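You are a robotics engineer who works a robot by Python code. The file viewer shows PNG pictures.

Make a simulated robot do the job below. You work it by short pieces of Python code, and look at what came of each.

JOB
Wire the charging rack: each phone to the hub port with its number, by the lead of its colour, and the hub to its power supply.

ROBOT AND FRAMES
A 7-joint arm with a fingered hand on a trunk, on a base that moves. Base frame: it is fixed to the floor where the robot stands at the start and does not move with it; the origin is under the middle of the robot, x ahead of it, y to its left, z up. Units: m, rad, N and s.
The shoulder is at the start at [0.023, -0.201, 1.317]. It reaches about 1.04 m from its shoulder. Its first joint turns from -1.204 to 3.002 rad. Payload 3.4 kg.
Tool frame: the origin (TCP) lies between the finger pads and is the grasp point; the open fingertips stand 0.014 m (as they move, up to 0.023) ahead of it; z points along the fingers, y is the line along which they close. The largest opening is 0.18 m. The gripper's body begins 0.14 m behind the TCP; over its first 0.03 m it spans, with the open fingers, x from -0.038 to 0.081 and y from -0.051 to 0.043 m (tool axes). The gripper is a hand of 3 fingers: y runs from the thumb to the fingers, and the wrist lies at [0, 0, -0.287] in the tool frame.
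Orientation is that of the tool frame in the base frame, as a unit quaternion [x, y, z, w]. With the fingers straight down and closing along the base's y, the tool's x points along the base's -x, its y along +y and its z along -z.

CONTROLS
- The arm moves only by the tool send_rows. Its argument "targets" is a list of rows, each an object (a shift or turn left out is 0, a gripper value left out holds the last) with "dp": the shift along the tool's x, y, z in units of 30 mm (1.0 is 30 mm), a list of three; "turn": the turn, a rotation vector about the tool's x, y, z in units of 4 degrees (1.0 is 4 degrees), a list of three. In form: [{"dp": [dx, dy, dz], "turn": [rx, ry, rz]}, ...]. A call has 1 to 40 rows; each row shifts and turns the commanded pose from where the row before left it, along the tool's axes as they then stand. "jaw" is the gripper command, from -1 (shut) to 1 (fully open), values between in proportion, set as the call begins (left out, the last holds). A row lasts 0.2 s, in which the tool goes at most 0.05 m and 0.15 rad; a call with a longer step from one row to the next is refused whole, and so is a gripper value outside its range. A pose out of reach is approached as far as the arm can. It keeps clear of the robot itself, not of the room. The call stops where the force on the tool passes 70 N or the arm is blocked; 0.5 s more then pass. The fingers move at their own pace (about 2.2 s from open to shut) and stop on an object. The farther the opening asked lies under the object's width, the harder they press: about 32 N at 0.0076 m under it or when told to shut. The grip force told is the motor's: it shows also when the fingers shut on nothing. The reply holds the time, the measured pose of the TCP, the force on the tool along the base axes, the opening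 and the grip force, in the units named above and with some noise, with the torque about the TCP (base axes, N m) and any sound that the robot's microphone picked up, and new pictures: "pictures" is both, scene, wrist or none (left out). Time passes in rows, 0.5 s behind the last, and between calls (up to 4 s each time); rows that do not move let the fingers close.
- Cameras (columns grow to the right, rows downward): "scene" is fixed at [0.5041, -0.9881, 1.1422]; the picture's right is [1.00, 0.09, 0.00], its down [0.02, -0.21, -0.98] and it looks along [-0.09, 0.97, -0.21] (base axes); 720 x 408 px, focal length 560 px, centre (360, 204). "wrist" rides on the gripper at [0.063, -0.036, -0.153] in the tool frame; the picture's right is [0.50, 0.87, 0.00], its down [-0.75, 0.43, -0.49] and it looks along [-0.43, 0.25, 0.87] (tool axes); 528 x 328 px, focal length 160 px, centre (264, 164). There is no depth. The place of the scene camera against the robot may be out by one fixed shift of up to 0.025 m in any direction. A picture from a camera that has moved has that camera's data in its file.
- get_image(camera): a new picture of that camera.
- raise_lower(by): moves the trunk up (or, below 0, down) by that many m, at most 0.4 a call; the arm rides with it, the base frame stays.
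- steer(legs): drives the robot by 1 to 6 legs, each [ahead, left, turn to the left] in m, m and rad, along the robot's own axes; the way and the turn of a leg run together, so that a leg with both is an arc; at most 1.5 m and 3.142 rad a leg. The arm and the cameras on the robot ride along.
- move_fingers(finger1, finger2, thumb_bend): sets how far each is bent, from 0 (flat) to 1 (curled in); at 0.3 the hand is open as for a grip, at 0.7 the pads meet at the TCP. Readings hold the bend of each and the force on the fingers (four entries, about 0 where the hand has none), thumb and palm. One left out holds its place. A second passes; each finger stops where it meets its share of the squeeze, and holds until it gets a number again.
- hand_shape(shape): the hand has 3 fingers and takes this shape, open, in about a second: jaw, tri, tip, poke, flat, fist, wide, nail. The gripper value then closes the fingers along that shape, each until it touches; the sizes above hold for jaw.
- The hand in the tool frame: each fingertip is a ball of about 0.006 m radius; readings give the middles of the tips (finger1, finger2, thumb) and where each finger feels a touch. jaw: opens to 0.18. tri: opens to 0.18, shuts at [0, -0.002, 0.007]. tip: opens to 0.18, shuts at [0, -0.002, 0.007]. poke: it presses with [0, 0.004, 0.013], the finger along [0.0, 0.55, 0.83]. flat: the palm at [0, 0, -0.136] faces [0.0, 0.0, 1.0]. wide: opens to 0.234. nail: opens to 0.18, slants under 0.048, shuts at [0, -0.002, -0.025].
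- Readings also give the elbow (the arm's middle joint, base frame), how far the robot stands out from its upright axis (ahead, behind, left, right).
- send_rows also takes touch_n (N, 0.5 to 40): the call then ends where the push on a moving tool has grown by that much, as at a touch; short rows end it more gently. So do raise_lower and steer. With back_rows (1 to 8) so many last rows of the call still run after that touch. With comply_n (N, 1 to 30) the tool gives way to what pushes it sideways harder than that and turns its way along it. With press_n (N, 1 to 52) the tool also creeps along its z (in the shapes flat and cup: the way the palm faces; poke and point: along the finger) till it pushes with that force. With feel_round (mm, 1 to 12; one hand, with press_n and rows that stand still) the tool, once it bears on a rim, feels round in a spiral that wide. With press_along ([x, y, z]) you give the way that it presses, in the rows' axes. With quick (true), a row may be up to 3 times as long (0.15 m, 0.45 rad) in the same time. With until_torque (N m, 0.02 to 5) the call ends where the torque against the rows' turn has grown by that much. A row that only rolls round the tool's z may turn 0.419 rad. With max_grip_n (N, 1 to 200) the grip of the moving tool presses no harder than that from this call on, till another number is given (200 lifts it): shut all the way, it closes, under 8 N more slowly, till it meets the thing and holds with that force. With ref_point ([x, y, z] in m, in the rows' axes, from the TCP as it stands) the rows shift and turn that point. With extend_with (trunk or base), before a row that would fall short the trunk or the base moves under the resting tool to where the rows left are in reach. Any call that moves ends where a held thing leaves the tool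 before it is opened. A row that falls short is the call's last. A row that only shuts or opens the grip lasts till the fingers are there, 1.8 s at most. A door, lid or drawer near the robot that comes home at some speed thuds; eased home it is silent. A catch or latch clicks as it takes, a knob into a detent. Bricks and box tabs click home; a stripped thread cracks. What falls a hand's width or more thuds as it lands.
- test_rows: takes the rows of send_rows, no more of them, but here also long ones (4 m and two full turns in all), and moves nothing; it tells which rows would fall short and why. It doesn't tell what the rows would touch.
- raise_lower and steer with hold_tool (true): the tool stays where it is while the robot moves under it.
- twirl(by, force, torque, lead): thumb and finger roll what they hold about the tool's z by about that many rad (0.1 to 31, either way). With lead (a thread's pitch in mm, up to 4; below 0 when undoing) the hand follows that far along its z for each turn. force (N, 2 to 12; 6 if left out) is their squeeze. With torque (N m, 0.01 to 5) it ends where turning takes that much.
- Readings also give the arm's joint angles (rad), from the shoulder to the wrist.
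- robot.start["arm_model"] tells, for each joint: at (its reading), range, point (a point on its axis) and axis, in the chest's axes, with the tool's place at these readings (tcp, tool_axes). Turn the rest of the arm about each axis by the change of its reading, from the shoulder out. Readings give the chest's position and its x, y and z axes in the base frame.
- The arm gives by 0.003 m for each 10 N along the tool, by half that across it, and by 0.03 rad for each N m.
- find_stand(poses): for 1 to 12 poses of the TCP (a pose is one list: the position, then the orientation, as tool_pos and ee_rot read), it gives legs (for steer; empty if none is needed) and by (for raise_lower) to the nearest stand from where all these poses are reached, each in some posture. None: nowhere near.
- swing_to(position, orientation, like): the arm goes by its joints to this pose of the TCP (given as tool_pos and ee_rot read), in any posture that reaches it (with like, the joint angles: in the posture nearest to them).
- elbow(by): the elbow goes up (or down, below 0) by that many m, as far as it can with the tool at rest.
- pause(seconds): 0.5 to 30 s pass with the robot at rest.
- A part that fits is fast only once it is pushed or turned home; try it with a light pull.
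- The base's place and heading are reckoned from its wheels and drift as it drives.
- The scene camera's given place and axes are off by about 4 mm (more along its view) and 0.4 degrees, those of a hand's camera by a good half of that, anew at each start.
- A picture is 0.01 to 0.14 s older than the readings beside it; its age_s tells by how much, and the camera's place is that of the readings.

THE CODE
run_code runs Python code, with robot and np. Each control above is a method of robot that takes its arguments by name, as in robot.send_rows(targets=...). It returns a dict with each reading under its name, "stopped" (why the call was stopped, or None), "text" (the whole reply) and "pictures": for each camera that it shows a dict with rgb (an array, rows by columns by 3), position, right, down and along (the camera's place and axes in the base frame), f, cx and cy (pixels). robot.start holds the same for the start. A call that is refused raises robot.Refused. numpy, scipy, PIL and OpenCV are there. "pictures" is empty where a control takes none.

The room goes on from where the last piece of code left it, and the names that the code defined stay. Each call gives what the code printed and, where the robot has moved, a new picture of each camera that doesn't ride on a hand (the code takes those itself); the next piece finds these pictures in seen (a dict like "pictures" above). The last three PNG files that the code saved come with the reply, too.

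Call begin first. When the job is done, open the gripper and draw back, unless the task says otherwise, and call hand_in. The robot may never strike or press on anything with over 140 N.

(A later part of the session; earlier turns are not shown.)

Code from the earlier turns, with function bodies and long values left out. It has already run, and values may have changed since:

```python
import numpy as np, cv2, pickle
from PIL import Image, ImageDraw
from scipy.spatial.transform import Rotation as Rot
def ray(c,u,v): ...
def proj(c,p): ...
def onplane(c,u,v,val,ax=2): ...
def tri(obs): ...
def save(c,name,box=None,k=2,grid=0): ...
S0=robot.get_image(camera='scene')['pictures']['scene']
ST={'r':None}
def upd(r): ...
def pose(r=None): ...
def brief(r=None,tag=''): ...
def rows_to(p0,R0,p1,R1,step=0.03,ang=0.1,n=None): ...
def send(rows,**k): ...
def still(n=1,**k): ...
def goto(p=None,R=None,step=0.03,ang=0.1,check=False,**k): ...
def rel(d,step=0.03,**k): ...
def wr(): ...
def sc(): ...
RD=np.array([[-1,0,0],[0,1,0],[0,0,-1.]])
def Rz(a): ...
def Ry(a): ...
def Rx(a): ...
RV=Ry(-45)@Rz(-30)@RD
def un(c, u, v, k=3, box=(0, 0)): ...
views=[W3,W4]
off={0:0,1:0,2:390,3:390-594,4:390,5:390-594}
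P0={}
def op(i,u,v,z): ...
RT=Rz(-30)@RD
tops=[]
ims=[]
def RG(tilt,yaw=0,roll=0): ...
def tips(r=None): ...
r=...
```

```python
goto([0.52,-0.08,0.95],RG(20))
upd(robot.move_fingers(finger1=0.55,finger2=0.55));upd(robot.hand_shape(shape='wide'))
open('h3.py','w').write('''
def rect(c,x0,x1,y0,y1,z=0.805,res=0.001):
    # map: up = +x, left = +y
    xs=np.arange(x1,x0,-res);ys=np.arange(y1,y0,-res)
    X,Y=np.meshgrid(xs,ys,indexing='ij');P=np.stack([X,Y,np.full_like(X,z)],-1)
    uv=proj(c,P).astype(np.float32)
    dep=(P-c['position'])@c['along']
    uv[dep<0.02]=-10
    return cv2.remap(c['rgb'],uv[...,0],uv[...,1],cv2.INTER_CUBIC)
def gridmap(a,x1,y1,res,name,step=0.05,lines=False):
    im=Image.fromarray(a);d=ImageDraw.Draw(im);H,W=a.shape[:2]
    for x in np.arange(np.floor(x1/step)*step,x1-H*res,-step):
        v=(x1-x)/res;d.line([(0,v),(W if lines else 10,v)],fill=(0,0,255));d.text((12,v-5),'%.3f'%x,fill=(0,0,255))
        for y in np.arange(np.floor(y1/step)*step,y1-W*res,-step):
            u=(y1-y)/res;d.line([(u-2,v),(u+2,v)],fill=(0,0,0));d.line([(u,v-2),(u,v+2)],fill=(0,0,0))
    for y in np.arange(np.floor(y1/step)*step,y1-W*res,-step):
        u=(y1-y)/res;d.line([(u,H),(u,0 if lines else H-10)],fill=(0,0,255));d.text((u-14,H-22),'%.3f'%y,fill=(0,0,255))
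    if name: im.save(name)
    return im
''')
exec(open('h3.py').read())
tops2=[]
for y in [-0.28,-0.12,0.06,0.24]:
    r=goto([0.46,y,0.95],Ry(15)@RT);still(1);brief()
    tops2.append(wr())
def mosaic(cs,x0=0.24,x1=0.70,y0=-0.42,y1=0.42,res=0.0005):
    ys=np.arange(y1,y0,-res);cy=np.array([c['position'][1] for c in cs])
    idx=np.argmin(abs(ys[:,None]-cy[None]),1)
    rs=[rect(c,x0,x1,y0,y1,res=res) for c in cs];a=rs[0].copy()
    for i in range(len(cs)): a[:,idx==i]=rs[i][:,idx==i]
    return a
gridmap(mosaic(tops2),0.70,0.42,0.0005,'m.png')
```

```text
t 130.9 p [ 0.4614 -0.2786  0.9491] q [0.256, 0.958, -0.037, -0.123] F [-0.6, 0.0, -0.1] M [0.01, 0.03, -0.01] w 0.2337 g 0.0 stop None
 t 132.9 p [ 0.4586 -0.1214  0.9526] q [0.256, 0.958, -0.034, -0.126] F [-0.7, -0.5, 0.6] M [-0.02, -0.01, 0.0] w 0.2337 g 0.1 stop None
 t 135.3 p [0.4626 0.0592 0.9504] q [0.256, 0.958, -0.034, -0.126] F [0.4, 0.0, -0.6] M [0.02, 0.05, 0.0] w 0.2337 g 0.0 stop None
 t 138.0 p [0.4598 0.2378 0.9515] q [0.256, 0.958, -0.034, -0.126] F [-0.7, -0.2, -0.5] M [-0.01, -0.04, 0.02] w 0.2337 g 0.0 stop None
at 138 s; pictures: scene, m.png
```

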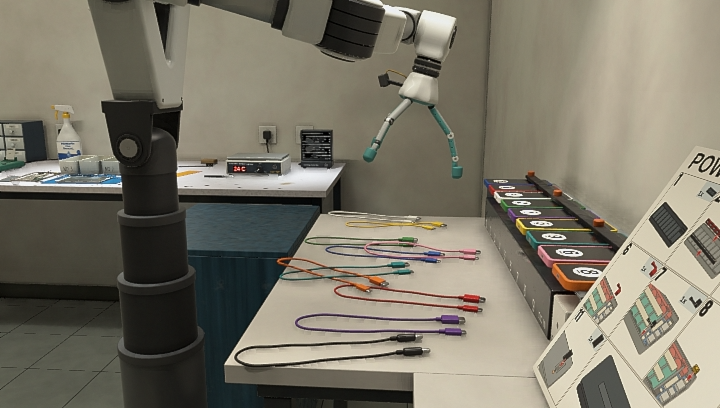

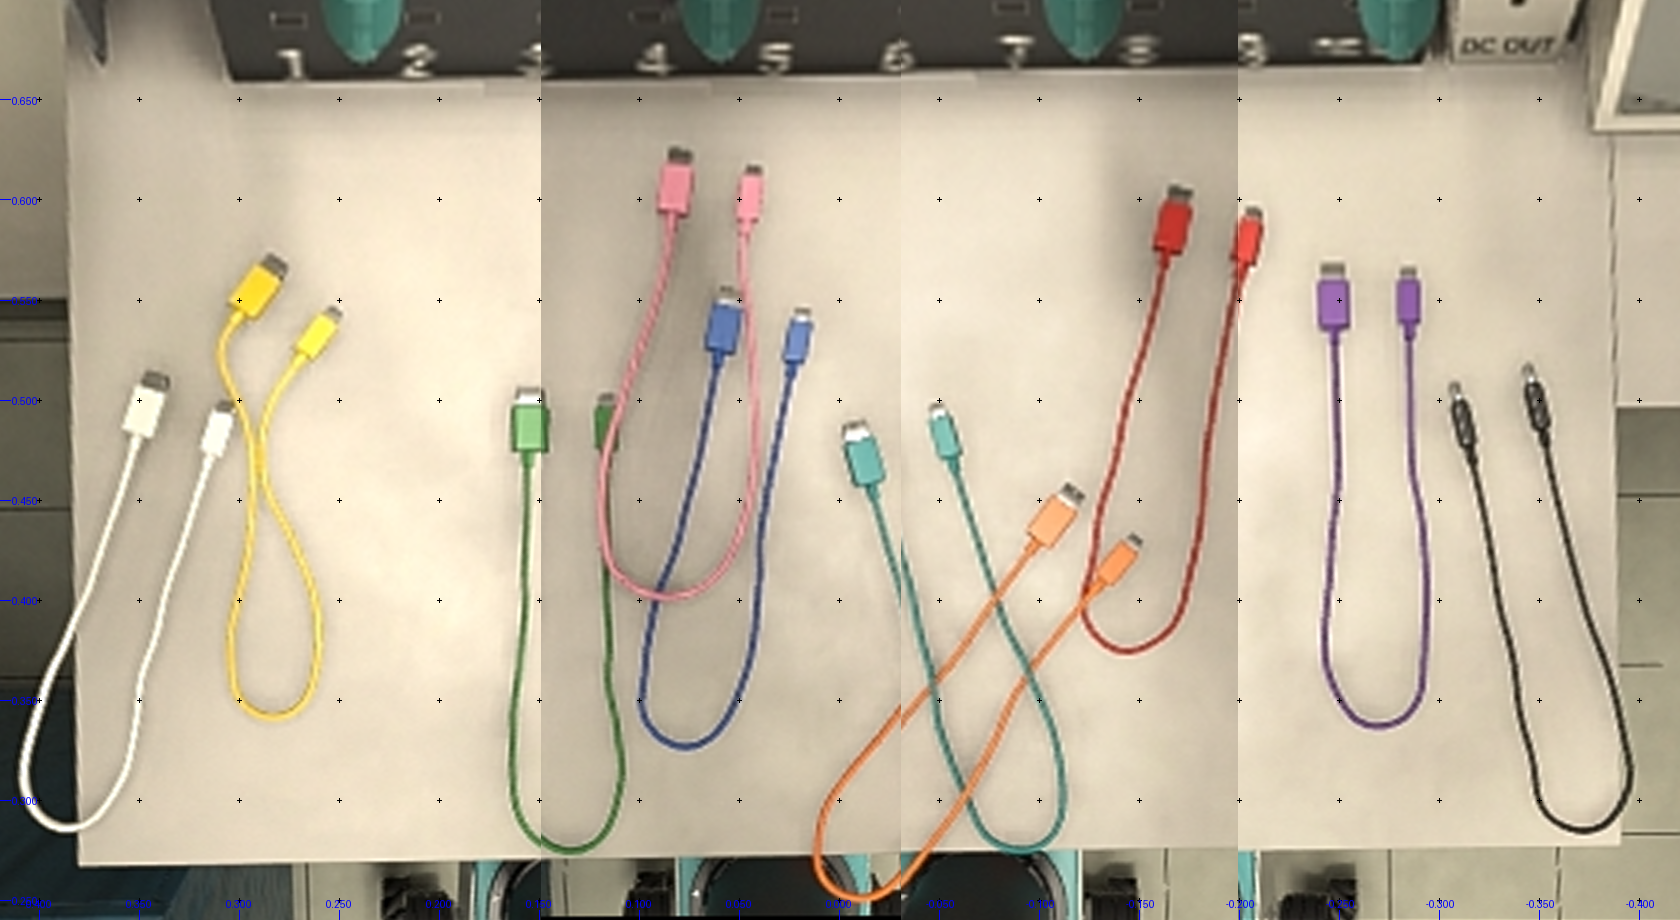

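```python
upd(robot.hand_shape(shape='tip'))
CAL=[]
def shot():
    still(2);c=wr();CAL.append(c);return c
seq=[(0.56,0.24,0.95,Ry(-25)@Rz(-90)@RD),(0.58,0.12,0.94,Ry(-30)@RD),(0.60,0.22,0.94,Ry(-30)@Rz(45)@RD),(0.60,0.27,0.94,RG(30)),(0.60,0.15,0.93,RG(45)),(0.60,0.05,0.93,RG(30)),(0.60,-0.05,0.93,RG(50)),(0.60,-0.13,0.93,RG(30)),(0.58,-0.22,0.93,RG(45)),(0.56,-0.20,0.95,RG(10)),(0.58,-0.15,0.94,Ry(-30)@RD),(0.58,-0.10,0.95,Ry(-30)@Rz(-90)@RD),(0.58,0.0,0.94,Ry(-45)@Rz(-120)@RD),(0.56,-0.05,0.95,Ry(-10)@Rz(-60)@RD),(0.63,-0.02,0.93,Ry(-50)@RT),(0.63,-0.2,0.93,Ry(-50)@RT)]
for x,y,z,R in seq:
    r=goto([x,y,z],R)
    if r['stopped']: break
    shot();print(np.round(pose()[0]-[x,y,z],4),r['joint angles'])
save(np.vstack([np.hstack([c['rgb'] for c in CAL[i:i+4]]) for i in range(0,16,4)]),'a.png',k=1)
```

```text
[-0.0008  0.0015 -0.0013] [1.251, -0.129, -1.599, 1.538, 0.808, -1.62, 1.669]
[-0.0004  0.0017  0.0006] [1.524, 0.155, -1.946, 1.862, 0.871, -1.356, 0.326]
[-0.0008  0.0003 -0.0007] [1.614, -0.136, -2.033, 1.564, 1.054, -1.223, -0.454]
[-0.0003 -0.0019 -0.0012] [1.602, -0.265, -2.033, 1.4, 1.114, -1.21, -1.279]
[0.0022 0.0006 0.002 ] [1.621, -0.021, -2.222, 1.81, 0.66, -1.307, -0.922]
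[-0.0023  0.0016  0.    ] [1.695, 0.236, -2.199, 1.932, 0.869, -1.122, -1.141]
[ 0.0002 -0.0003 -0.0005] [1.464, 0.55, -2.204, 2.112, 0.194, -1.353, -1.08]
[ 0.0014 -0.0015 -0.0009] [1.642, 0.731, -2.166, 2.124, 0.696, -1.098, -1.401]
[ 0.0008 -0.0003 -0.0001] [1.477, 1.045, -2.185, 2.244, 0.148, -1.082, -1.353]
[-0.0027  0.0005  0.0027] [1.812, 0.848, -2.094, 2.089, 1.346, -1.141, -1.862]
[-0.0004  0.0001 -0.0015] [1.461, 0.867, -1.916, 2.213, 0.677, -1.236, 0.017]
[0.0022 0.0006 0.    ] [1.19, 0.74, -1.567, 2.178, 0.665, -1.471, 1.489]
[ 0.0003  0.0012 -0.0002] [0.965, 0.483, -1.571, 2.093, 0.173, -1.614, 2.101]
[ 0.0011 -0.0006  0.0012] [1.36, 0.572, -1.562, 1.986, 1.176, -1.524, 0.899]
[-0.0019 -0.0006 -0.001 ] [1.285, 0.522, -1.953, 2.007, 0.197, -1.393, 0.819]
[ 0.0008 -0.0012 -0.0011] [1.309, 0.969, -1.998, 2.103, 0.075, -1.08, 0.721]
at 185 s; pictures: scene
```

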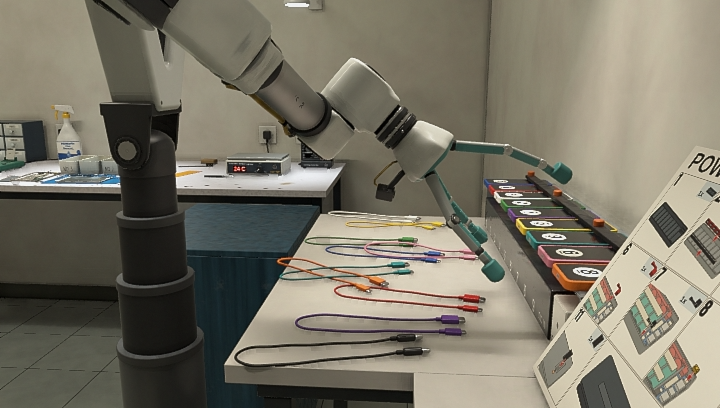

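View /workdir/runs/start0/a.png

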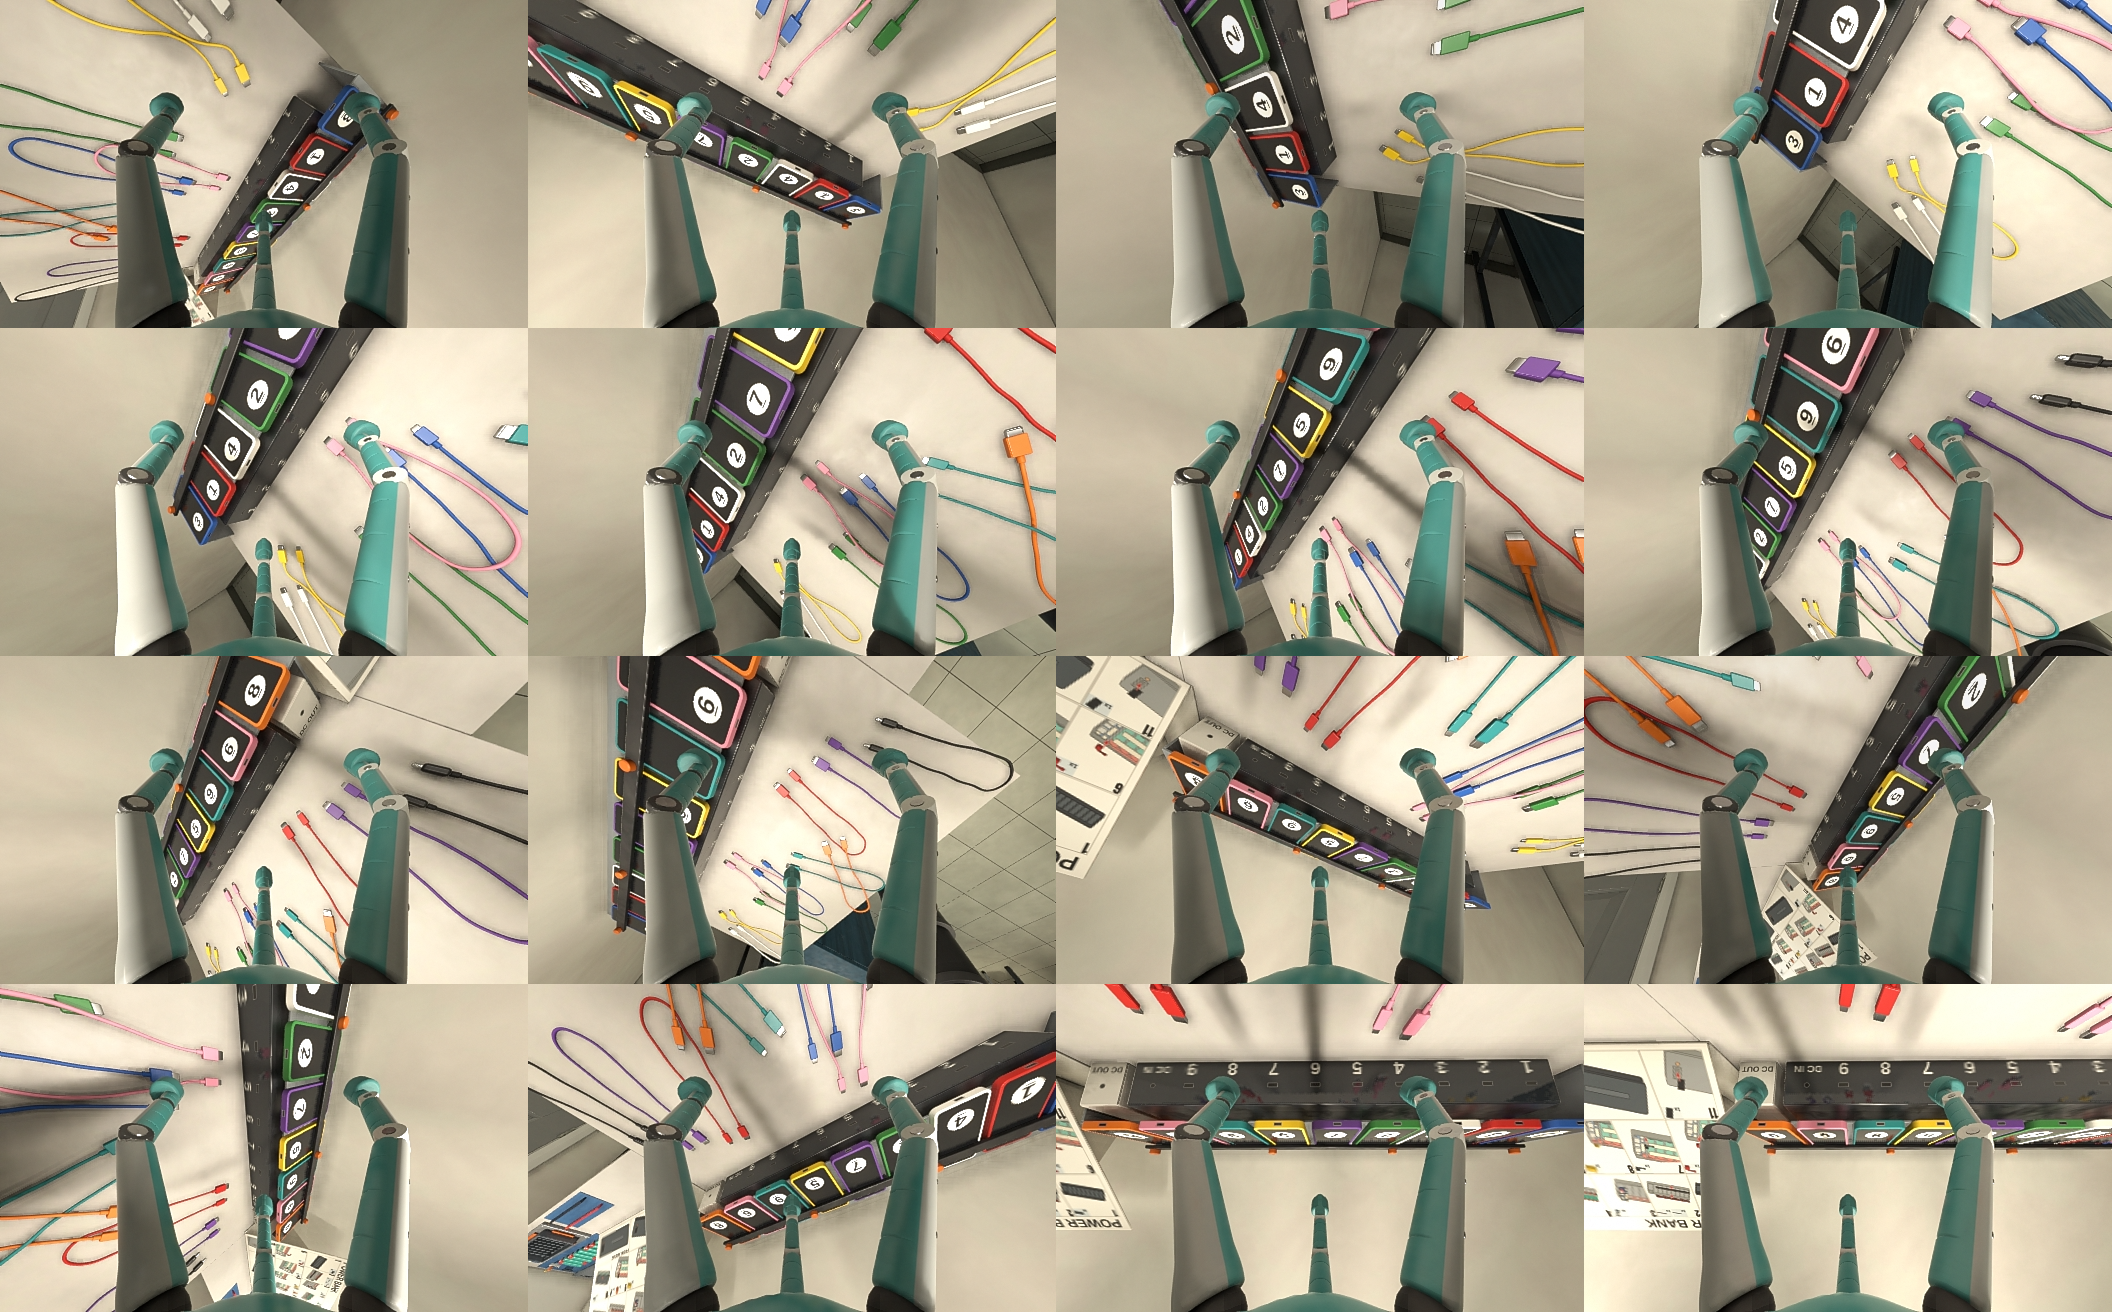

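```python
L=[];C=[]
for i in range(8):
    r=still(1);L.append(r['tool_pos']+list(r['ee_rot'])+r['chest position']);c=wr();C.append(np.r_[c['position'],c['along'],c['right']])
print(np.array(L));print(np.array(C))
p,R=pose();print(R.T@(c['position']-p),R.T@c['right'],R.T@c['down'],R.T@c['along'])
print(type(r['tool_pos']),r['tool_pos'],c['position'].tolist(),c['along'].tolist())
```

```text
[[ 0.6302 -0.202   0.9276  0.234   0.876   0.108   0.408   0.0062 -0.0067  1.3127]
 [ 0.6302 -0.202   0.9275  0.234   0.876   0.108   0.408   0.0062 -0.0067  1.3127]
 [ 0.6302 -0.202   0.9275  0.234   0.876   0.108   0.408   0.0062 -0.0067  1.3127]
 [ 0.6302 -0.2021  0.9275  0.234   0.876   0.108   0.408   0.0062 -0.0068  1.3127]
 [ 0.6302 -0.2021  0.9275  0.234   0.876   0.108   0.408   0.0062 -0.0068  1.3127]
 [ 0.6302 -0.2021  0.9275  0.234   0.876   0.108   0.408   0.0062 -0.0068  1.3127]
 [ 0.6302 -0.202   0.9275  0.234   0.876   0.108   0.408   0.0062 -0.0068  1.3127]
 [ 0.6302 -0.202   0.9275  0.234   0.876   0.108   0.408   0.0062 -0.0068  1.3127]]
[[ 0.4685 -0.2006  0.9712  0.9831 -0.0007 -0.1834  0.0012  1.      0.0018]
 [ 0.4685 -0.2007  0.9712  0.9831 -0.0008 -0.1834  0.0012  1.      0.0018]
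 [ 0.4685 -0.2007  0.9712  0.9831 -0.0008 -0.1834  0.0012  1.      0.0017]
 [ 0.4685 -0.2007  0.9711  0.983  -0.0008 -0.1835  0.0013  1.      0.0018]
 [ 0.4685 -0.2007  0.9711  0.9831 -0.0009 -0.1834  0.0013  1.      0.0018]
 [ 0.4685 -0.2007  0.9711  0.9831 -0.0008 -0.1835  0.0013  1.      0.0018]
 [ 0.4685 -0.2007  0.9711  0.9831 -0.0008 -0.1835  0.0012  1.      0.0018]
 [ 0.4685 -0.2006  0.9712  0.9831 -0.0008 -0.1834  0.0012  1.      0.0018]]
[ 0.0619 -0.0342 -0.1519] [ 0.4961  0.8683 -0.002 ] [-0.7561  0.4309 -0.4926] [-0.4269  0.2459  0.8703]
<class 'list'> [0.6302, -0.202, 0.9275] [0.4685, -0.2006, 0.9712] [0.9831, -0.0008, -0.1834]
at 188 s; pictures: scene
```

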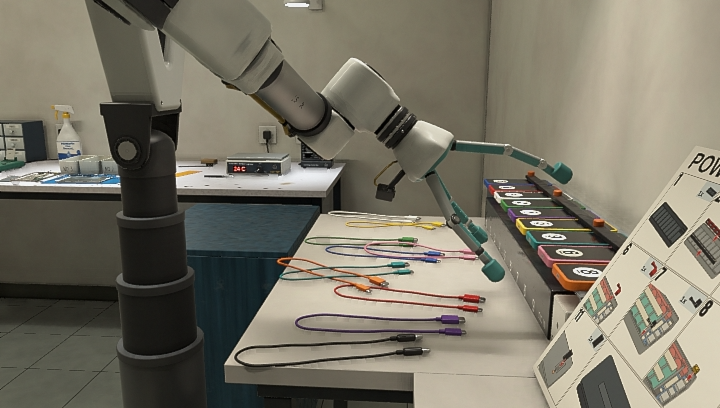

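```python
def camR(c): 
    M=np.array([c['right'],c['down'],c['along']]).T;U,_,Vt=np.linalg.svd(M);return U@Vt
allv=views+tops+tops2+CAL
T=[]
for c in allv:
    p,R=c['tool'];T.append(np.r_[R.T@(c['position']-p),Rot.from_matrix(R.T@camR(c)).as_rotvec()])
T=np.array(T);print(T);print(T.mean(0),T.std(0))
```

```text
[[ 0.0636 -0.0354 -0.1528 -0.4689 -0.2689  1.0231]
 [ 0.0634 -0.0377 -0.1533 -0.4662 -0.2679  1.022 ]
 [ 0.0638 -0.0368 -0.1504 -0.465  -0.267   1.0202]
 [ 0.064  -0.0354 -0.1508 -0.4682 -0.2693  1.0225]
 [ 0.0628 -0.0376 -0.1513 -0.4692 -0.2701  1.0222]
 [ 0.0626 -0.0356 -0.1522 -0.4683 -0.2668  1.0213]
 [ 0.0625 -0.0362 -0.1514 -0.4651 -0.2729  1.0255]
 [ 0.0652 -0.035  -0.1514 -0.4662 -0.2712  1.0243]
 [ 0.0625 -0.0349 -0.1531 -0.4645 -0.2708  1.0233]
 [ 0.0646 -0.0364 -0.154  -0.463  -0.2677  1.0228]
 [ 0.0619 -0.0357 -0.1524 -0.4666 -0.2692  1.0235]
 [ 0.0637 -0.0355 -0.1509 -0.4667 -0.2666  1.0232]
 [ 0.0636 -0.0352 -0.1521 -0.4662 -0.2678  1.022 ]
 [ 0.064  -0.0358 -0.1522 -0.4639 -0.2687  1.0227]
 [ 0.063  -0.0363 -0.1519 -0.4664 -0.2682  1.0213]
 [ 0.0627 -0.0369 -0.1531 -0.4645 -0.2701  1.0203]
 [ 0.0636 -0.0383 -0.1527 -0.4659 -0.2705  1.0227]
 [ 0.0618 -0.0357 -0.1519 -0.4666 -0.2692  1.0237]
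 [ 0.0638 -0.0369 -0.151  -0.4669 -0.2689  1.0236]
 [ 0.0626 -0.0364 -0.1512 -0.4656 -0.2665  1.0239]
 [ 0.0617 -0.0368 -0.1523 -0.4655 -0.2683  1.0224]
 [ 0.0606 -0.0366 -0.1527 -0.4645 -0.2689  1.0212]
 [ 0.0619 -0.0357 -0.152  -0.4653 -0.2702  1.0258]
 [ 0.062  -0.0358 -0.1518 -0.4655 -0.2681  1.0232]
 [ 0.0645 -0.0361 -0.1533 -0.467  -0.2668  1.0232]
 [ 0.0646 -0.0363 -0.1518 -0.4698 -0.2711  1.0245]
 [ 0.0649 -0.0361 -0.1531 -0.4643 -0.2709  1.0247]
 [ 0.0635 -0.0366 -0.152  -0.4658 -0.2687  1.0251]
 [ 0.0628 -0.0358 -0.1514 -0.4672 -0.2687  1.0279]]
[ 0.0632 -0.0362 -0.1521 -0.4662 -0.269   1.0232] [0.0011 0.0008 0.0009 0.0016 0.0015 0.0017]
at 188 s; pictures: none, as the robot has not moved
```

```python
open('h4.py','w').write('''
def patch(c,p,eu,ev,hw,hh,res,img=None):
    us=np.arange(-hw,hw+res/2,res);vs=np.arange(-hh,hh+res/2,res)
    U,V=np.meshgrid(us,vs);P=np.array(p)+U[...,None]*np.array(eu)+V[...,None]*np.array(ev)
    uv=proj(c,P).astype(np.float32)
    dep=(P-c['position'])@c['along'];uv[dep<0.02]=-10
    a=cv2.remap(c['rgb'] if img is None else img,uv[...,0],uv[...,1],cv2.INTER_CUBIC)
    ok=(uv[...,0]>1)&(uv[...,0]<c['rgb'].shape[1]-2)&(uv[...,1]>1)&(uv[...,1]<c['rgb'].shape[0]-2)
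    return a,ok
''')
exec(open('h4.py').read())
EU=np.array([0.0112,-1,0]);EU/=np.linalg.norm(EU);EV=np.array([0,0,-1.])
a=[patch(c,[0.6695,0,0.86],EU,EV,0.38,0.065,0.0005)[0] for c in [views[3],CAL[14],CAL[15]]]
a.append(patch(tops[1],[0.74,0,0.904],EU,[-1,0,0],0.38,0.08,0.0005)[0])
save(np.vstack(a),'a.png',k=1)
import pickle;pickle.dump(dict(views=views,tops=tops,tops2=tops2,CAL=CAL,S0=S0),open('cal.pkl','wb'))
```

```text
at 188 s; pictures: a.png
```

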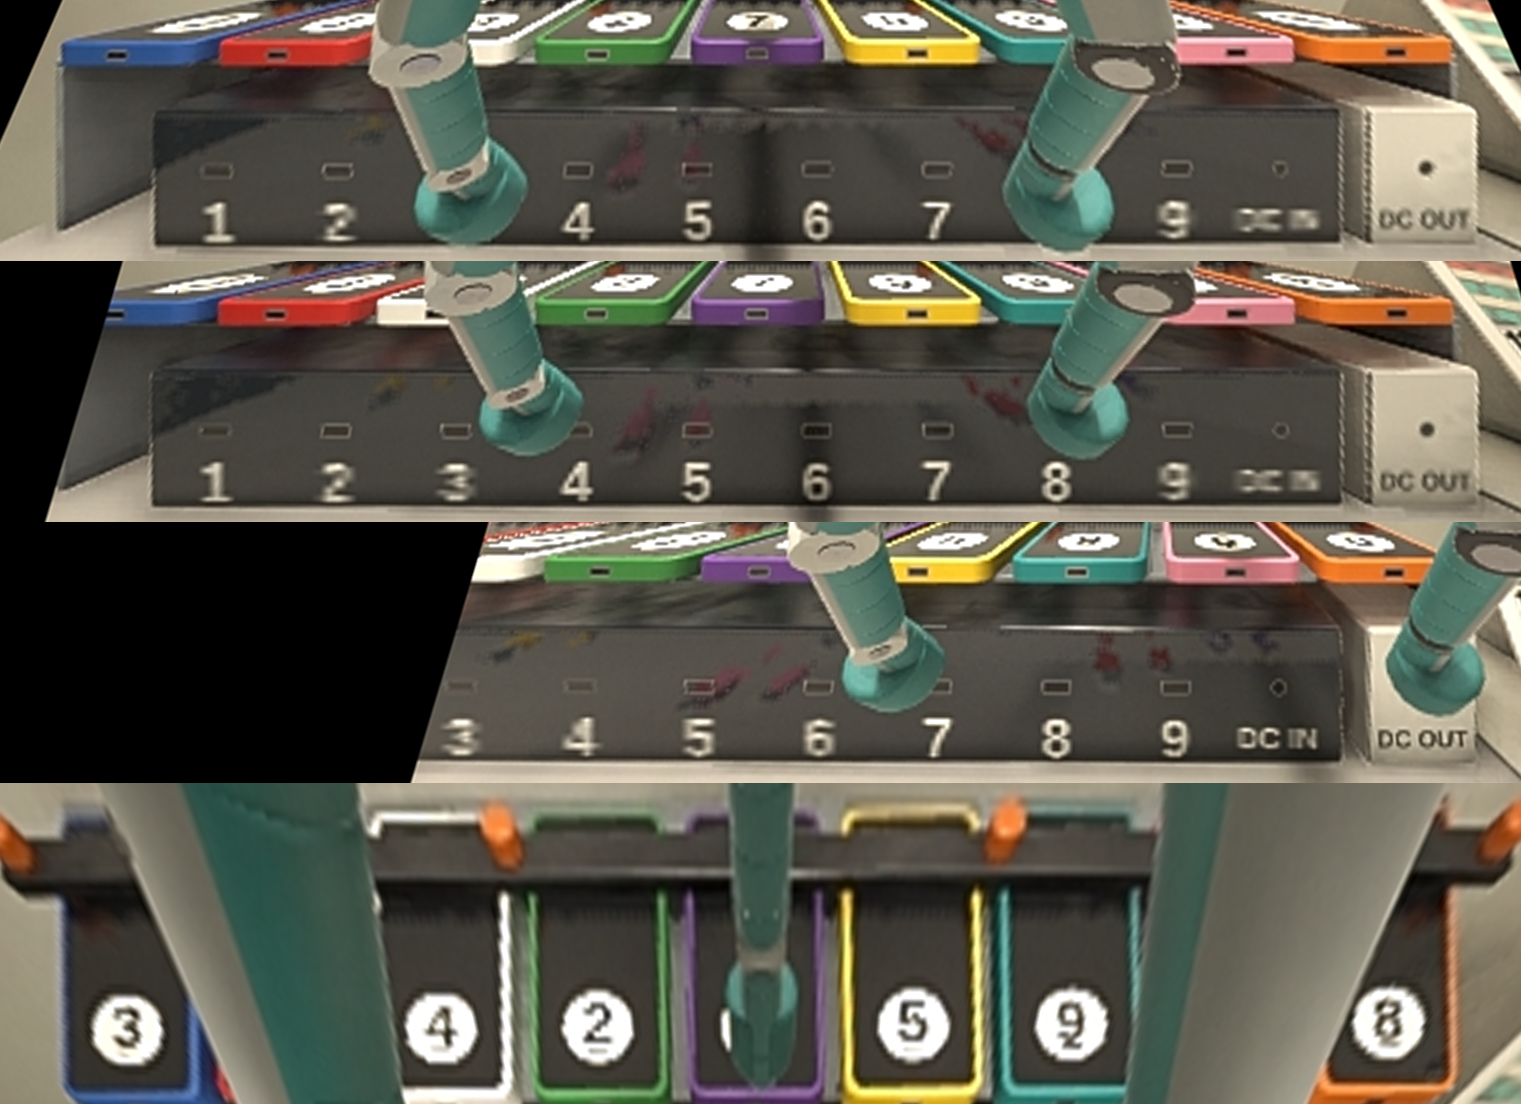

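```python
from scipy.optimize import least_squares
from scipy import ndimage as ndi
CV=views+tops+CAL
st=np.array([c['rgb'] for c in CV]).astype(float)
hm=np.zeros((328,528),np.uint8)
def poly(pts): cv2.fillPoly(hm,[np.array([un(None,u,v) for u,v in pts]).round().astype(np.int32)],1)
poly([(355,0),(575,0),(560,90),(485,520),(520,610),(560,650),(550,700),(490,712),(440,690),(440,630),(365,550)])
poly([(1584-u,v) for u,v in [(338,0),(580,0),(570,90),(470,520),(520,610),(560,650),(550,700),(490,712),(440,690),(440,630),(345,550)]])
poly([(560,0),(1020,0),(900,55),(835,62),(825,340),(792,360),(760,340),(750,62),(680,55)])
HM=ndi.binary_dilation(hm,iterations=2)
def gray(a): return a.astype(np.float32)@np.array([.33,.34,.33],np.float32)
def visible(c,p,eu,ev,hw,hh,mask=None):
    mask=HM if mask is None else mask
    m,ok=patch(c,p,eu,ev,hw,hh,0.001,img=mask.astype(np.float32));return ok.all() and m.max()<0.1
def peak(s):
    j,i=np.unravel_index(np.argmax(s),s.shape)
    if i in(0,s.shape[1]-1) or j in(0,s.shape[0]-1): return None
    dx=0.5*(s[j,i-1]-s[j,i+1])/(s[j,i-1]-2*s[j,i]+s[j,i+1]);dy=0.5*(s[j-1,i]-s[j+1,i])/(s[j-1,i]-2*s[j,i]+s[j+1,i])
    return i+dx-(s.shape[1]-1)/2,j+dy-(s.shape[0]-1)/2,s[j,i]
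def pixsig(c,p,eu,ev):
    J=np.array([proj(c,p+1e-3*np.array(eu))-proj(c,p),proj(c,p+1e-3*np.array(ev))-proj(c,p)]).T/1e-3
    return np.linalg.norm(np.linalg.inv(J),axis=1)   # m per px along eu, ev
def match(c,p,eu,ev,tmpl,res,srch=0.004,blur=0.5,chan=gray):
    hh,hw=(tmpl.shape[0]-1)/2*res,(tmpl.shape[1]-1)/2*res
    a,ok=patch(c,p,eu,ev,hw+srch,hh+srch,res)
    su,sv=pixsig(c,p,eu,ev)
    t=ndi.gaussian_filter(tmpl.astype(np.float32),(blur*sv/res,blur*su/res)) if blur else tmpl.astype(np.float32)
    s=cv2.matchTemplate(chan(a),t,cv2.TM_CCOEFF_NORMED);k=peak(s)
    if k is None: return None
    return p+k[0]*res*np.array(eu)+k[1]*res*np.array(ev),k[2]
RES=0.00025
def gridt(hw,hh,res=RES): return np.meshgrid(np.arange(-hw,hw+res/2,res),np.arange(-hh,hh+res/2,res))
U,V=gridt(0.010,0.006);T_hub=((abs(U)<.0073)&(abs(V)<.0035)).astype(float)-1.15*((abs(U)<.0064)&(abs(V)<.0026))
U,V=gridt(0.009,0.004);T_ph=-((abs(U)<.0045)&(abs(V)<.0016)).astype(float)
U,V=gridt(0.006,0.006);T_dco=-(np.hypot(U,V)<.003).astype(float);T_dci=(np.hypot(U,V)<.0039).astype(float)-1.15*(np.hypot(U,V)<.003)
U,V=gridt(0.023,0.023,0.0005);T_circ=(np.hypot(U,V)<.018).astype(float)
PH=['blue','red','white','green','purple','yellow','teal','pink','orange']
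FE={}
for i in range(1,10): FE['p%d'%i]=(P0['p%d'%i],EU,EV,T_hub,RES)
for k in PH:
    FE[k]=(P0[k],EU,EV,T_ph,RES);FE['c'+k]=(np.array([P0[k][0]+0.028,P0[k][1],0.904]),EU,np.array([-1,0,0.]),T_circ,0.0005)
FE['dcout']=(P0['dcout'],EU,EV,T_dco,RES);FE['dcin']=(P0['dcin'],EU,EV,T_dci,RES)
def circchan(a): return ndi.grey_closing(np.minimum(a.min(2).astype(np.float32),200),size=(13,13))
for i in range(1,10):
    p=P0['p%d'%i]+[0,0,-0.0255];best=max([c for c in CV if visible(c,p,EU,EV,0.012,0.012)],key=lambda c:-np.prod(pixsig(c,p,EU,EV)))
    FE['d%d'%i]=(p,EU,EV,gray(patch(best,p,EU,EV,0.010,0.011,RES)[0]),RES)
def collect(cams,FE):
    ob=[]
    for j,c in enumerate(cams):
        for k,(p,eu,ev,t,res) in FE.items():
            if not visible(c,p,eu,ev,t.shape[1]*res/2,t.shape[0]*res/2): continue
            su,sv=pixsig(c,p,eu,ev)
            lim=0.0045 if k[0]=='c' else 0.003 if k[0]=='d' and k[1]!='c' else 0.0024
            if max(su,sv)>lim or ((c['position']-p)@np.cross(ev,eu))<0: continue
            m=match(c,p,eu,ev,t,res,srch=0.008 if k[0]=='c' else 0.004,blur=0.3 if k[0]=='d' and k[1]!='c' else 0.5,chan=circchan if k[0]=='c' else gray)
            if m and m[1]>(0.85 if k[0]=='c' else 0.65): ob.append((j,k,proj(c,m[0]),m[1]))
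    return ob
ob=collect(CV,FE);print(len(ob),np.bincount([o[0] for o in ob]));
from collections import Counter;print(Counter(o[1] for o in ob))
```

```text
230 [22 15 19 21 17 16  4  3  3  2 20  4  2  4  3  5  3  5  1 13  4  4  4 19 17]
Counter({'p9': 9, 'd3': 9, 'd7': 9, 'd9': 9, 'cyellow': 9, 'yellow': 8, 'teal': 8, 'pink': 8, 'd8': 8, 'cwhite': 8, 'p4': 7, 'p7': 7, 'p8': 7, 'd2': 7, 'p5': 7, 'd6': 7, 'cgreen': 7, 'cteal': 7, 'cpurple': 7, 'dcin': 6, 'd5': 6, 'cblue': 6, 'p2': 5, 'p3': 5, 'white': 5, 'orange': 5, 'dcout': 5, 'd4': 5, 'cred': 5, 'red': 4, 'd1': 4, 'p6': 4, 'cpink': 4, 'green': 3, 'p1': 3, 'blue': 3, 'purple': 2, 'corange': 2})
at 188 s; pictures: none, as the robot has not moved
```

```python
def m2w(u,v,x1=0.70,y1=0.42,res=0.0005,z=0.805): return np.array([x1-v*res,y1-u*res,z])
PL0=dict(purpleA=(1333,303),purpleC=(1409,301),redA=(1174,226),redC=(1248,242),pinkA=(676,188),pinkC=(751,199),tealA=(864,461),tealC=(945,437),yellowA=(255,291),yellowC=(317,338),greenA=(530,427),blueC=(797,341),orangeA=(1052,522))
def sat(a):
    a=a.astype(np.float32);bg=np.median(a.reshape(-1,3),0);n=a/bg
    return np.linalg.norm(n-n.mean(2,keepdims=True),axis=2)/(n.mean(2)+0.15)
ob2=[];P1={k:v[0].copy() for k,v in FE.items()}
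for k,(u,v) in PL0.items():
    p=m2w(u,v);p[0]+=0.002;P1[k]=p
    for j,c in enumerate(CV):
        if not visible(c,p,[0,-1,0],[-1,0,0],0.018,0.02): continue
        if max(pixsig(c,p,[0,-1,0],[-1,0,0]))>0.0028: continue
        d=c['position']-p
        if d[2]/np.linalg.norm(d)<0.6: continue
        a,_=patch(c,p,[0,-1,0],[-1,0,0],0.024,0.028,0.0005)
        s=sat(a);ref=np.median(s[50:63,43:54]);m=(s>0.5*ref).astype(np.uint8)
        m=cv2.morphologyEx(m,cv2.MORPH_OPEN,cv2.getStructuringElement(cv2.MORPH_ELLIPSE,(17,17)))
        lab,n=ndi.label(m);l=lab[56,48]
        if l==0: continue
        ar=(lab==l).sum()*0.25
        if not (380<ar<650 if k[-1]=='A' else 220<ar<450): continue
        cy,cx=ndi.center_of_mass(lab==l)
        ob2.append((j,k,proj(c,p+np.array([-(cy-56),-(cx-48),0])*0.0005),0.5))
print(len(ob2))
def adj(c,x,dj=None):
    R=camR(c);pos=c['position']+R@x[:3];R=R@Rot.from_rotvec(x[3:6]).as_matrix()
    if dj is not None: pos=pos+dj[:3];R=Rot.from_rotvec(dj[3:]).as_matrix()@R
    d=dict(c);d.update(position=pos,right=R[:,0],down=R[:,1],along=R[:,2],f=c['f']*(1+x[6]));return d
def BA(cams,ob,P1,sp=None,sr=None):
    keys=[k for k in P1 if sum(o[1]==k for o in ob)>=2];ob=[o for o in ob if o[1] in keys];nk=len(keys);nc=len(cams)
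    ki=np.array([keys.index(o[1]) for o in ob]);ji=np.array([o[0] for o in ob]);uv=np.array([o[2] for o in ob]);w=np.array([1/0.4 if o[3]==0.5 else 1/0.2 for o in ob])
    Rs=np.array([camR(c) for c in cams]);ps=np.array([c['position'] for c in cams]);f=cams[0]['f']
    def res(x,raw=False):
        P=x[10:10+3*nk].reshape(-1,3)
        pos=ps+Rs@x[:3];R=Rs@Rot.from_rotvec(x[3:6]).as_matrix();ex=[x[:3]/0.003,x[3:6]/0.005,[x[6]/0.003,x[7]/0.003,x[8]/0.5,x[9]/0.5]]
        if sp:
            D=x[10+3*nk:].reshape(-1,6);pos=pos+D[:,:3];R=Rot.from_rotvec(D[:,3:]).as_matrix()@R;ex+=[(D[:,:3]/sp).ravel(),(D[:,3:]/sr).ravel()]
        q=np.einsum('nij,ni->nj',R[ji],P[ki]-pos[ji]);n=q[:,:2]/q[:,2:];n=n*(1+x[7]*(n**2).sum(1,keepdims=True))
        e=n*f*(1+x[6])+[264+x[8],164+x[9]]-uv
        if raw: return e
        return np.concatenate([(e*w[:,None]).ravel()]+[np.ravel(a) for a in ex])
    x0=np.r_[np.zeros(10),np.array([P1[k] for k in keys]).ravel(),np.zeros(6*nc if sp else 0)]
    s=least_squares(res,x0,loss='soft_l1',f_scale=1.5,x_scale='jac')
    e=res(s.x,True);print('rms',np.sqrt((e**2).mean()),'med',np.median(abs(e)),'x',s.x[:10])
    return s.x,dict(zip(keys,s.x[10:10+3*nk].reshape(-1,3))),(s.x[10+3*nk:].reshape(-1,6) if sp else None),e
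x,PB,_,e=BA(CV,ob+ob2,P1)
x2,PB2,D,e2=BA(CV,ob+ob2,P1,0.001,0.002);print(D*1000,D.std(0))
for k in PB: print(k,PB[k],PB2[k])
```

```text
73
rms 0.39275104892577434 med 0.1895109553494052 x [ 0.0006 -0.0006 -0.0066  0.0025  0.0008  0.001   0.0102 -0.     -0.1029  0.0568]
rms 0.13375471541979192 med 0.04204516936466973 x [-0.0001 -0.0016 -0.0042  0.0017  0.0021 -0.0004  0.0004 -0.0002 -0.356  -0.4237]
[[ 0.468  -0.2106 -0.1515 -1.0769 -0.5882 -0.9034]
 [ 0.5797  0.6171  0.37    1.0649 -0.6702 -0.3599]
 [-1.0347 -0.1704  0.8954  1.4696 -1.0461 -1.8685]
 [-0.1467 -0.109   0.5287  0.8131  0.061   0.7928]
 [-0.22    0.4686  0.0954  0.613   0.3882  0.9764]
 [-0.4179 -0.0409 -0.1166 -0.094  -0.191  -0.7651]
 [-0.6395  1.062   0.6269  0.6516  1.1353  0.378 ]
 [ 0.7831 -0.4338  0.7391 -0.1519 -1.1468 -0.5245]
 [-0.3496  0.514  -0.8269  2.2429  0.5848 -0.551 ]
 [ 0.0439  0.0633  0.1776 -0.0302 -0.1823  0.1097]
 [ 0.2764 -0.7318 -0.1343  0.6911  0.1104 -0.5013]
 [-0.2457 -0.0432 -0.1469  0.7571  0.6289 -0.6687]
 [ 0.1995  0.0741 -1.2473 -0.413  -0.0418  0.879 ]
 [ 0.171  -0.4031  0.011  -1.0433 -0.2666  0.122 ]
 [ 0.1557 -0.1225 -0.0493 -0.1328 -0.6185  0.4758]
 [-0.2645  0.4935  0.5677  0.12   -0.3286 -0.0303]
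 [-0.0469  0.2063 -0.2635  0.0169  0.4039  0.2548]
 [-0.4487 -0.633   0.2111 -0.2651  0.7336  0.0443]
 [ 1.3041 -0.1282 -0.7491 -0.6549 -1.7101 -0.1032]
 [ 0.0034 -0.0323  0.1597  0.0356 -0.2548  0.0192]
 [-0.1498  0.1266 -0.385   0.1819  0.1512 -0.9054]
 [-0.1015  0.0811 -0.3233 -0.2874  0.547   0.8579]
 [ 0.4879 -0.441  -0.5457 -1.0724  0.2824  0.0086]
 [ 0.4667  0.0038  0.4047 -0.6506  0.0423  0.4618]
 [-0.708  -0.0696 -0.0295 -3.3699  0.492   0.7419]] [0.0005 0.0004 0.0005 0.001  0.0006 0.0007]
p1 [0.661  0.2724 0.8405] [0.6606 0.2721 0.8405]
p2 [0.6623 0.2127 0.84  ] [0.6618 0.2124 0.8402]
p3 [0.6629 0.1523 0.8403] [0.6626 0.1523 0.8405]
p4 [0.6636 0.0921 0.8404] [0.6634 0.0923 0.8406]
p5 [0.6647 0.0326 0.8404] [0.6643 0.0325 0.8407]
p6 [ 0.6655 -0.0273  0.8402] [ 0.6653 -0.0274  0.8408]
p7 [ 0.6661 -0.0874  0.8402] [ 0.6663 -0.0875  0.8405]
p8 [ 0.6668 -0.1471  0.8409] [ 0.6669 -0.1473  0.841 ]
p9 [ 0.667  -0.2068  0.841 ] [ 0.6678 -0.2071  0.841 ]
blue [0.6614 0.3228 0.8982] [0.6599 0.322  0.8984]
cblue [0.6959 0.323  0.904 ] [0.695  0.3226 0.9046]
red [0.662  0.2429 0.8982] [0.6619 0.2428 0.8981]
cred [0.6963 0.2427 0.905 ] [0.6963 0.2427 0.9048]
white [0.663  0.1624 0.8984] [0.6625 0.1623 0.8984]
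cwhite [0.6985 0.1632 0.904 ] [0.6979 0.1629 0.9045]
green [0.6666 0.0858 0.8981] [0.6639 0.0828 0.8983]
cgreen [0.699  0.0831 0.9044] [0.6989 0.0831 0.9047]
purple [ 0.6582 -0.0048  0.9017] [ 0.6595 -0.003   0.9005]
cpurple [0.7004 0.0029 0.9046] [0.7001 0.0031 0.9049]
yellow [ 0.6661 -0.0774  0.8985] [ 0.6659 -0.0774  0.8988]
cyellow [ 0.7017 -0.077   0.9047] [ 0.7012 -0.0768  0.905 ]
teal [ 0.6667 -0.1574  0.899 ] [ 0.6671 -0.1573  0.8989]
cteal [ 0.7024 -0.157   0.905 ] [ 0.7025 -0.1567  0.905 ]
pink [ 0.6673 -0.2369  0.8989] [ 0.6684 -0.2372  0.899 ]
cpink [ 0.7027 -0.2363  0.9055] [ 0.7036 -0.2365  0.9054]
orange [ 0.6683 -0.3164  0.8989] [ 0.6695 -0.317   0.8991]
corange [ 0.7    -0.3151  0.9097] [ 0.7057 -0.3164  0.9048]
dcout [ 0.6686 -0.3312  0.841 ] [ 0.6696 -0.3319  0.8411]
dcin [ 0.6678 -0.2588  0.8407] [ 0.6686 -0.259   0.8409]
d1 [0.6608 0.2723 0.8151] [0.6606 0.2721 0.8148]
d2 [0.6628 0.2124 0.8139] [0.6623 0.2123 0.8141]
d3 [0.6635 0.152  0.8144] [0.6629 0.1519 0.8146]
d4 [0.6637 0.0941 0.812 ] [0.6637 0.0946 0.8117]
d5 [0.6647 0.033  0.8122] [0.6645 0.033  0.8125]
d6 [ 0.6659 -0.0269  0.812 ] [ 0.6656 -0.0271  0.8124]
d7 [ 0.6664 -0.0874  0.8148] [ 0.6665 -0.0875  0.815 ]
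d8 [ 0.6673 -0.1476  0.8134] [ 0.6673 -0.1478  0.8136]
d9 [ 0.6676 -0.2072  0.8137] [ 0.6685 -0.2076  0.8136]
purpleA [ 0.5463 -0.245   0.8057] [ 0.5462 -0.2455  0.8062]
purpleC [ 0.5478 -0.2835  0.8046] [ 0.5486 -0.2837  0.8042]
redA [ 0.5837 -0.1641  0.8059] [ 0.5843 -0.1644  0.8058]
redC [ 0.5787 -0.2019  0.8052] [ 0.5791 -0.2022  0.8048]
pinkA [0.6048 0.083  0.8052] [0.6055 0.0829 0.8047]
pinkC [0.6006 0.0454 0.8046] [0.601  0.0453 0.8046]
tealC [ 0.4786 -0.0492  0.805 ] [ 0.4788 -0.0497  0.8048]
yellowA [0.5524 0.2939 0.8048] [0.552  0.2939 0.8049]
yellowC [0.5301 0.2635 0.8045] [0.5301 0.2631 0.8037]
blueC [0.5279 0.0216 0.8034] [0.5283 0.0211 0.8044]
orangeA [ 0.435  -0.1032  0.807 ] [ 0.4354 -0.103   0.8075]
at 188 s; pictures: none, as the robot has not moved
```

```python
def rackpts(s):
    # s: x0,y0,yaw,zhub,zph,yph0,dcin,dcout,circ dx,circ z
    e=np.array([np.sin(s[2]),-np.cos(s[2]),0]);n=np.array([np.cos(s[2]),np.sin(s[2]),0]);o=np.array([s[0],s[1],0]);P={}
    for i in range(1,10): P['p%d'%i]=o+e*0.06*(i-5)+[0,0,s[3]]
    for i,k in enumerate(PH):
        P[k]=o+e*(0.08*(i-4)+s[5])+[0,0,s[4]]+n*s[10];P['c'+k]=o+e*(0.08*(i-4)+s[5])+n*s[8]+[0,0,s[9]]
    P['dcin']=o+e*s[6]+[0,0,s[3]];P['dcout']=o+e*s[7]+[0,0,s[3]]+n*s[11]
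    return P
def BA2(cams,ob,P1,sp,sr,usetool=False):
    s0=np.array([0.6643,0.0325,0.0145,0.8406,0.8985,0.0297,0.2915,0.3644,0.035,0.9049,0,0]);fixed=rackpts(s0)
    keys=[k for k in P1 if sum(o[1]==k for o in ob)>=2 and k not in fixed];allk=list(fixed)+keys
    ob=[o for o in ob if o[1] in allk];nk=len(keys);nc=len(cams)
    ki=np.array([allk.index(o[1]) for o in ob]);ji=np.array([o[0] for o in ob]);uv=np.array([o[2] for o in ob]);w=np.array([1/0.35 if o[3]==0.5 else 1/0.15 for o in ob])
    Rs=np.array([camR(c) for c in cams]);ps=np.array([c['position'] for c in cams]);f=cams[0]['f']
    if usetool:
        Rs=np.array([c['tool'][1]@Rot.from_rotvec(TM[3:]).as_matrix() for c in cams]);ps=np.array([c['tool'][0]+c['tool'][1]@TM[:3] for c in cams])
    def res(x,raw=False):
        P=np.vstack([np.array(list(rackpts(x[7:19]).values())),x[19:19+3*nk].reshape(-1,3)])
        pos=ps+Rs@x[:3];R=Rs@Rot.from_rotvec(x[3:6]).as_matrix();ex=[x[:3]/[0.002,0.002,0.004],x[3:6]/0.004,[x[6]/0.001]]
        D=x[19+3*nk:].reshape(-1,6);pos=pos+D[:,:3];R=Rot.from_rotvec(D[:,3:]).as_matrix()@R;ex+=[(D[:,:3]/sp).ravel(),(D[:,3:]/sr).ravel()]
        q=np.einsum('nij,ni->nj',R[ji],P[ki]-pos[ji]);e=q[:,:2]/q[:,2:]*f*(1+x[6])+[264,164]-uv
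        if raw: return e
        return np.concatenate([(e*w[:,None]).ravel()]+[np.ravel(a) for a in ex])
    x0=np.r_[np.zeros(7),s0,np.array([P1[k] for k in keys]).ravel(),np.zeros(6*nc)]
    s=least_squares(res,x0,loss='soft_l1',f_scale=1.5,x_scale='jac')
    e=res(s.x,True);D=s.x[19+3*nk:].reshape(-1,6)
    cov=np.linalg.inv(s.jac.T@s.jac);print('cost',s.cost,'med',np.median(abs(e)),'\nx',s.x[:19],'\nsd',np.sqrt(np.diag(cov))[:19],'\nD',D.std(0)*1000)
    P=rackpts(s.x[7:19]);P.update(zip(keys,s.x[19:19+3*nk].reshape(-1,3)))
    return s.x,P,D,e
TM=T.mean(0)
xb,RK,D,e=BA2(CV,ob+ob2,PB2,0.0007,0.0012)
xt,RKt,Dt,et=BA2(CV,ob+ob2,PB2,0.001,0.002,True)
for k in ['p1','p5','p9','dcin','dcout','blue','orange','purpleA']: print(k,RK[k],RKt[k])
```

```text
cost 109.8170732613548 med 0.05115126923065105 
x [ 0.0004 -0.0009 -0.0049  0.0011  0.0025  0.0007  0.0007  0.6642  0.0326  0.0148  0.8408  0.8989  0.0301  0.2919  0.3649  0.0355  0.905   0.
 -0.    ] 
sd [0.0002 0.0005 0.0006 0.001  0.0007 0.0005 0.001  0.0005 0.0002 0.0007 0.0006 0.0006 0.0001 0.0001 0.0002 0.0002 0.0006 0.0001 0.0002] 
D [0.5051 0.45   0.4738 1.0427 0.4875 0.6377]
cost 93.30188111089122 med 0.04700876508081819 
x [-0.0001 -0.0009 -0.0053  0.0013  0.0028  0.0005  0.0003  0.6636  0.0319  0.0149  0.841   0.8991  0.0301  0.2919  0.3649  0.0356  0.9052  0.0001
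 -0.    ] 
sd [0.0003 0.0005 0.0008 0.0011 0.0008 0.0007 0.0009 0.0006 0.0003 0.0009 0.0007 0.0007 0.0001 0.0001 0.0002 0.0002 0.0007 0.0001 0.0002] 
D [0.4687 0.5906 0.5651 0.6795 0.7971 0.9685]
p1 [0.6606 0.2726 0.8408] [0.66   0.2719 0.841 ]
p5 [0.6642 0.0326 0.8408] [0.6636 0.0319 0.841 ]
p9 [ 0.6677 -0.2074  0.8408] [ 0.6671 -0.208   0.841 ]
dcin [ 0.6685 -0.2593  0.8408] [ 0.6679 -0.26    0.841 ]
dcout [ 0.6696 -0.3323  0.8408] [ 0.669 -0.333  0.841]
blue [0.6599 0.3225 0.8989] [0.6593 0.3218 0.8991]
orange [ 0.6694 -0.3174  0.8989] [ 0.6688 -0.3181  0.8991]
purpleA [ 0.5457 -0.2454  0.8064] [ 0.5453 -0.2461  0.8066]
at 188 s; pictures: none, as the robot has not moved
```

```python
open('h5.py','w').write('''
def camR(c): 
    M=np.array([c['right'],c['down'],c['along']]).T;U,_,Vt=np.linalg.svd(M);return U@Vt
TM=np.array(%s);XB=np.array(%s)
RM0=Rot.from_rotvec(TM[3:]).as_matrix();MP=TM[:3]+RM0@XB[:3];MR=RM0@Rot.from_rotvec(XB[3:6]).as_matrix()
def mkcam(p,R,rgb):
    C=R@MR;return dict(rgb=rgb,position=p+R@MP,right=C[:,0],down=C[:,1],along=C[:,2],f=159.95,cx=264.,cy=164.,p=p,R=R)
def look(n=1):
    ims=[]
    for i in range(n):
        c=robot.get_image(camera='wrist')['pictures']['wrist'];ims.append(c['rgb'].astype(np.float32))
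    R1=camR(c)@RM0.T;p1=c['position']-R1@TM[:3]
    p0,R0=pose();R=Rot.from_matrix([R0,R1]).mean().as_matrix()
    d=mkcam((p0+p1)/2,R,np.mean(ims,0).round().astype(np.uint8));d['tips']=np.array(ST['r']['fingertips']);return d
def toolcam(c): return mkcam(np.zeros(3),np.eye(3),c['rgb'])
def RG(tilt,yaw=0,roll=0): return Rz(yaw)@Rx(roll)@Ry(-tilt)@Rz(90)@RD
def tips(r=None):
    r=r or ST['r'];p,R=pose(r);return (R@np.array(r['fingertips']).T).T+p
def fing(f=None,t=None,f2=None):
    k={}
    if f is not None: k.update(finger1=f,finger2=f if f2 is None else f2)
    if t is not None: k['thumb_bend']=t
    return upd(robot.move_fingers(**k))
def wait(s=0.5): return upd(robot.pause(seconds=s))
'''%(TM.tolist(),((xb[:6]+xt[:6])/2).tolist()))
exec(open('h5.py').read())
RK={k:(RK[k]+RKt[k])/2 for k in RK};pickle.dump(RK,open('rk.pkl','wb'))
goto([0.56,-0.22,0.95],RG(30))
fing(0.55,0.55);fing(t=1.0);r=fing(0.63);print(r['fingertips'])
PIN=np.array([0,0.008,0.007])
R=RG(30,1);goto(np.array([0.545,-0.2457,0.835])-R@PIN,R);still(2)
c=look(2);print(tips());save(c,'w.png',box=(184,80,364,240),k=6,grid=20)
gridmap(rect(c,0.50,0.59,-0.31,-0.21,z=0.807,res=0.000125),0.59,-0.21,0.000125,'m.png',step=0.01)
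```

```text
[[0.0188, 0.0108, 0.0071], [-0.0187, 0.0117, 0.0063], [0.0, 0.0526, -0.0375]]
[[ 0.5427 -0.2656  0.8329]
 [ 0.5409 -0.2281  0.8332]
 [ 0.4839 -0.2478  0.8509]]
at 198 s; pictures: scene, w.png, m.png
```

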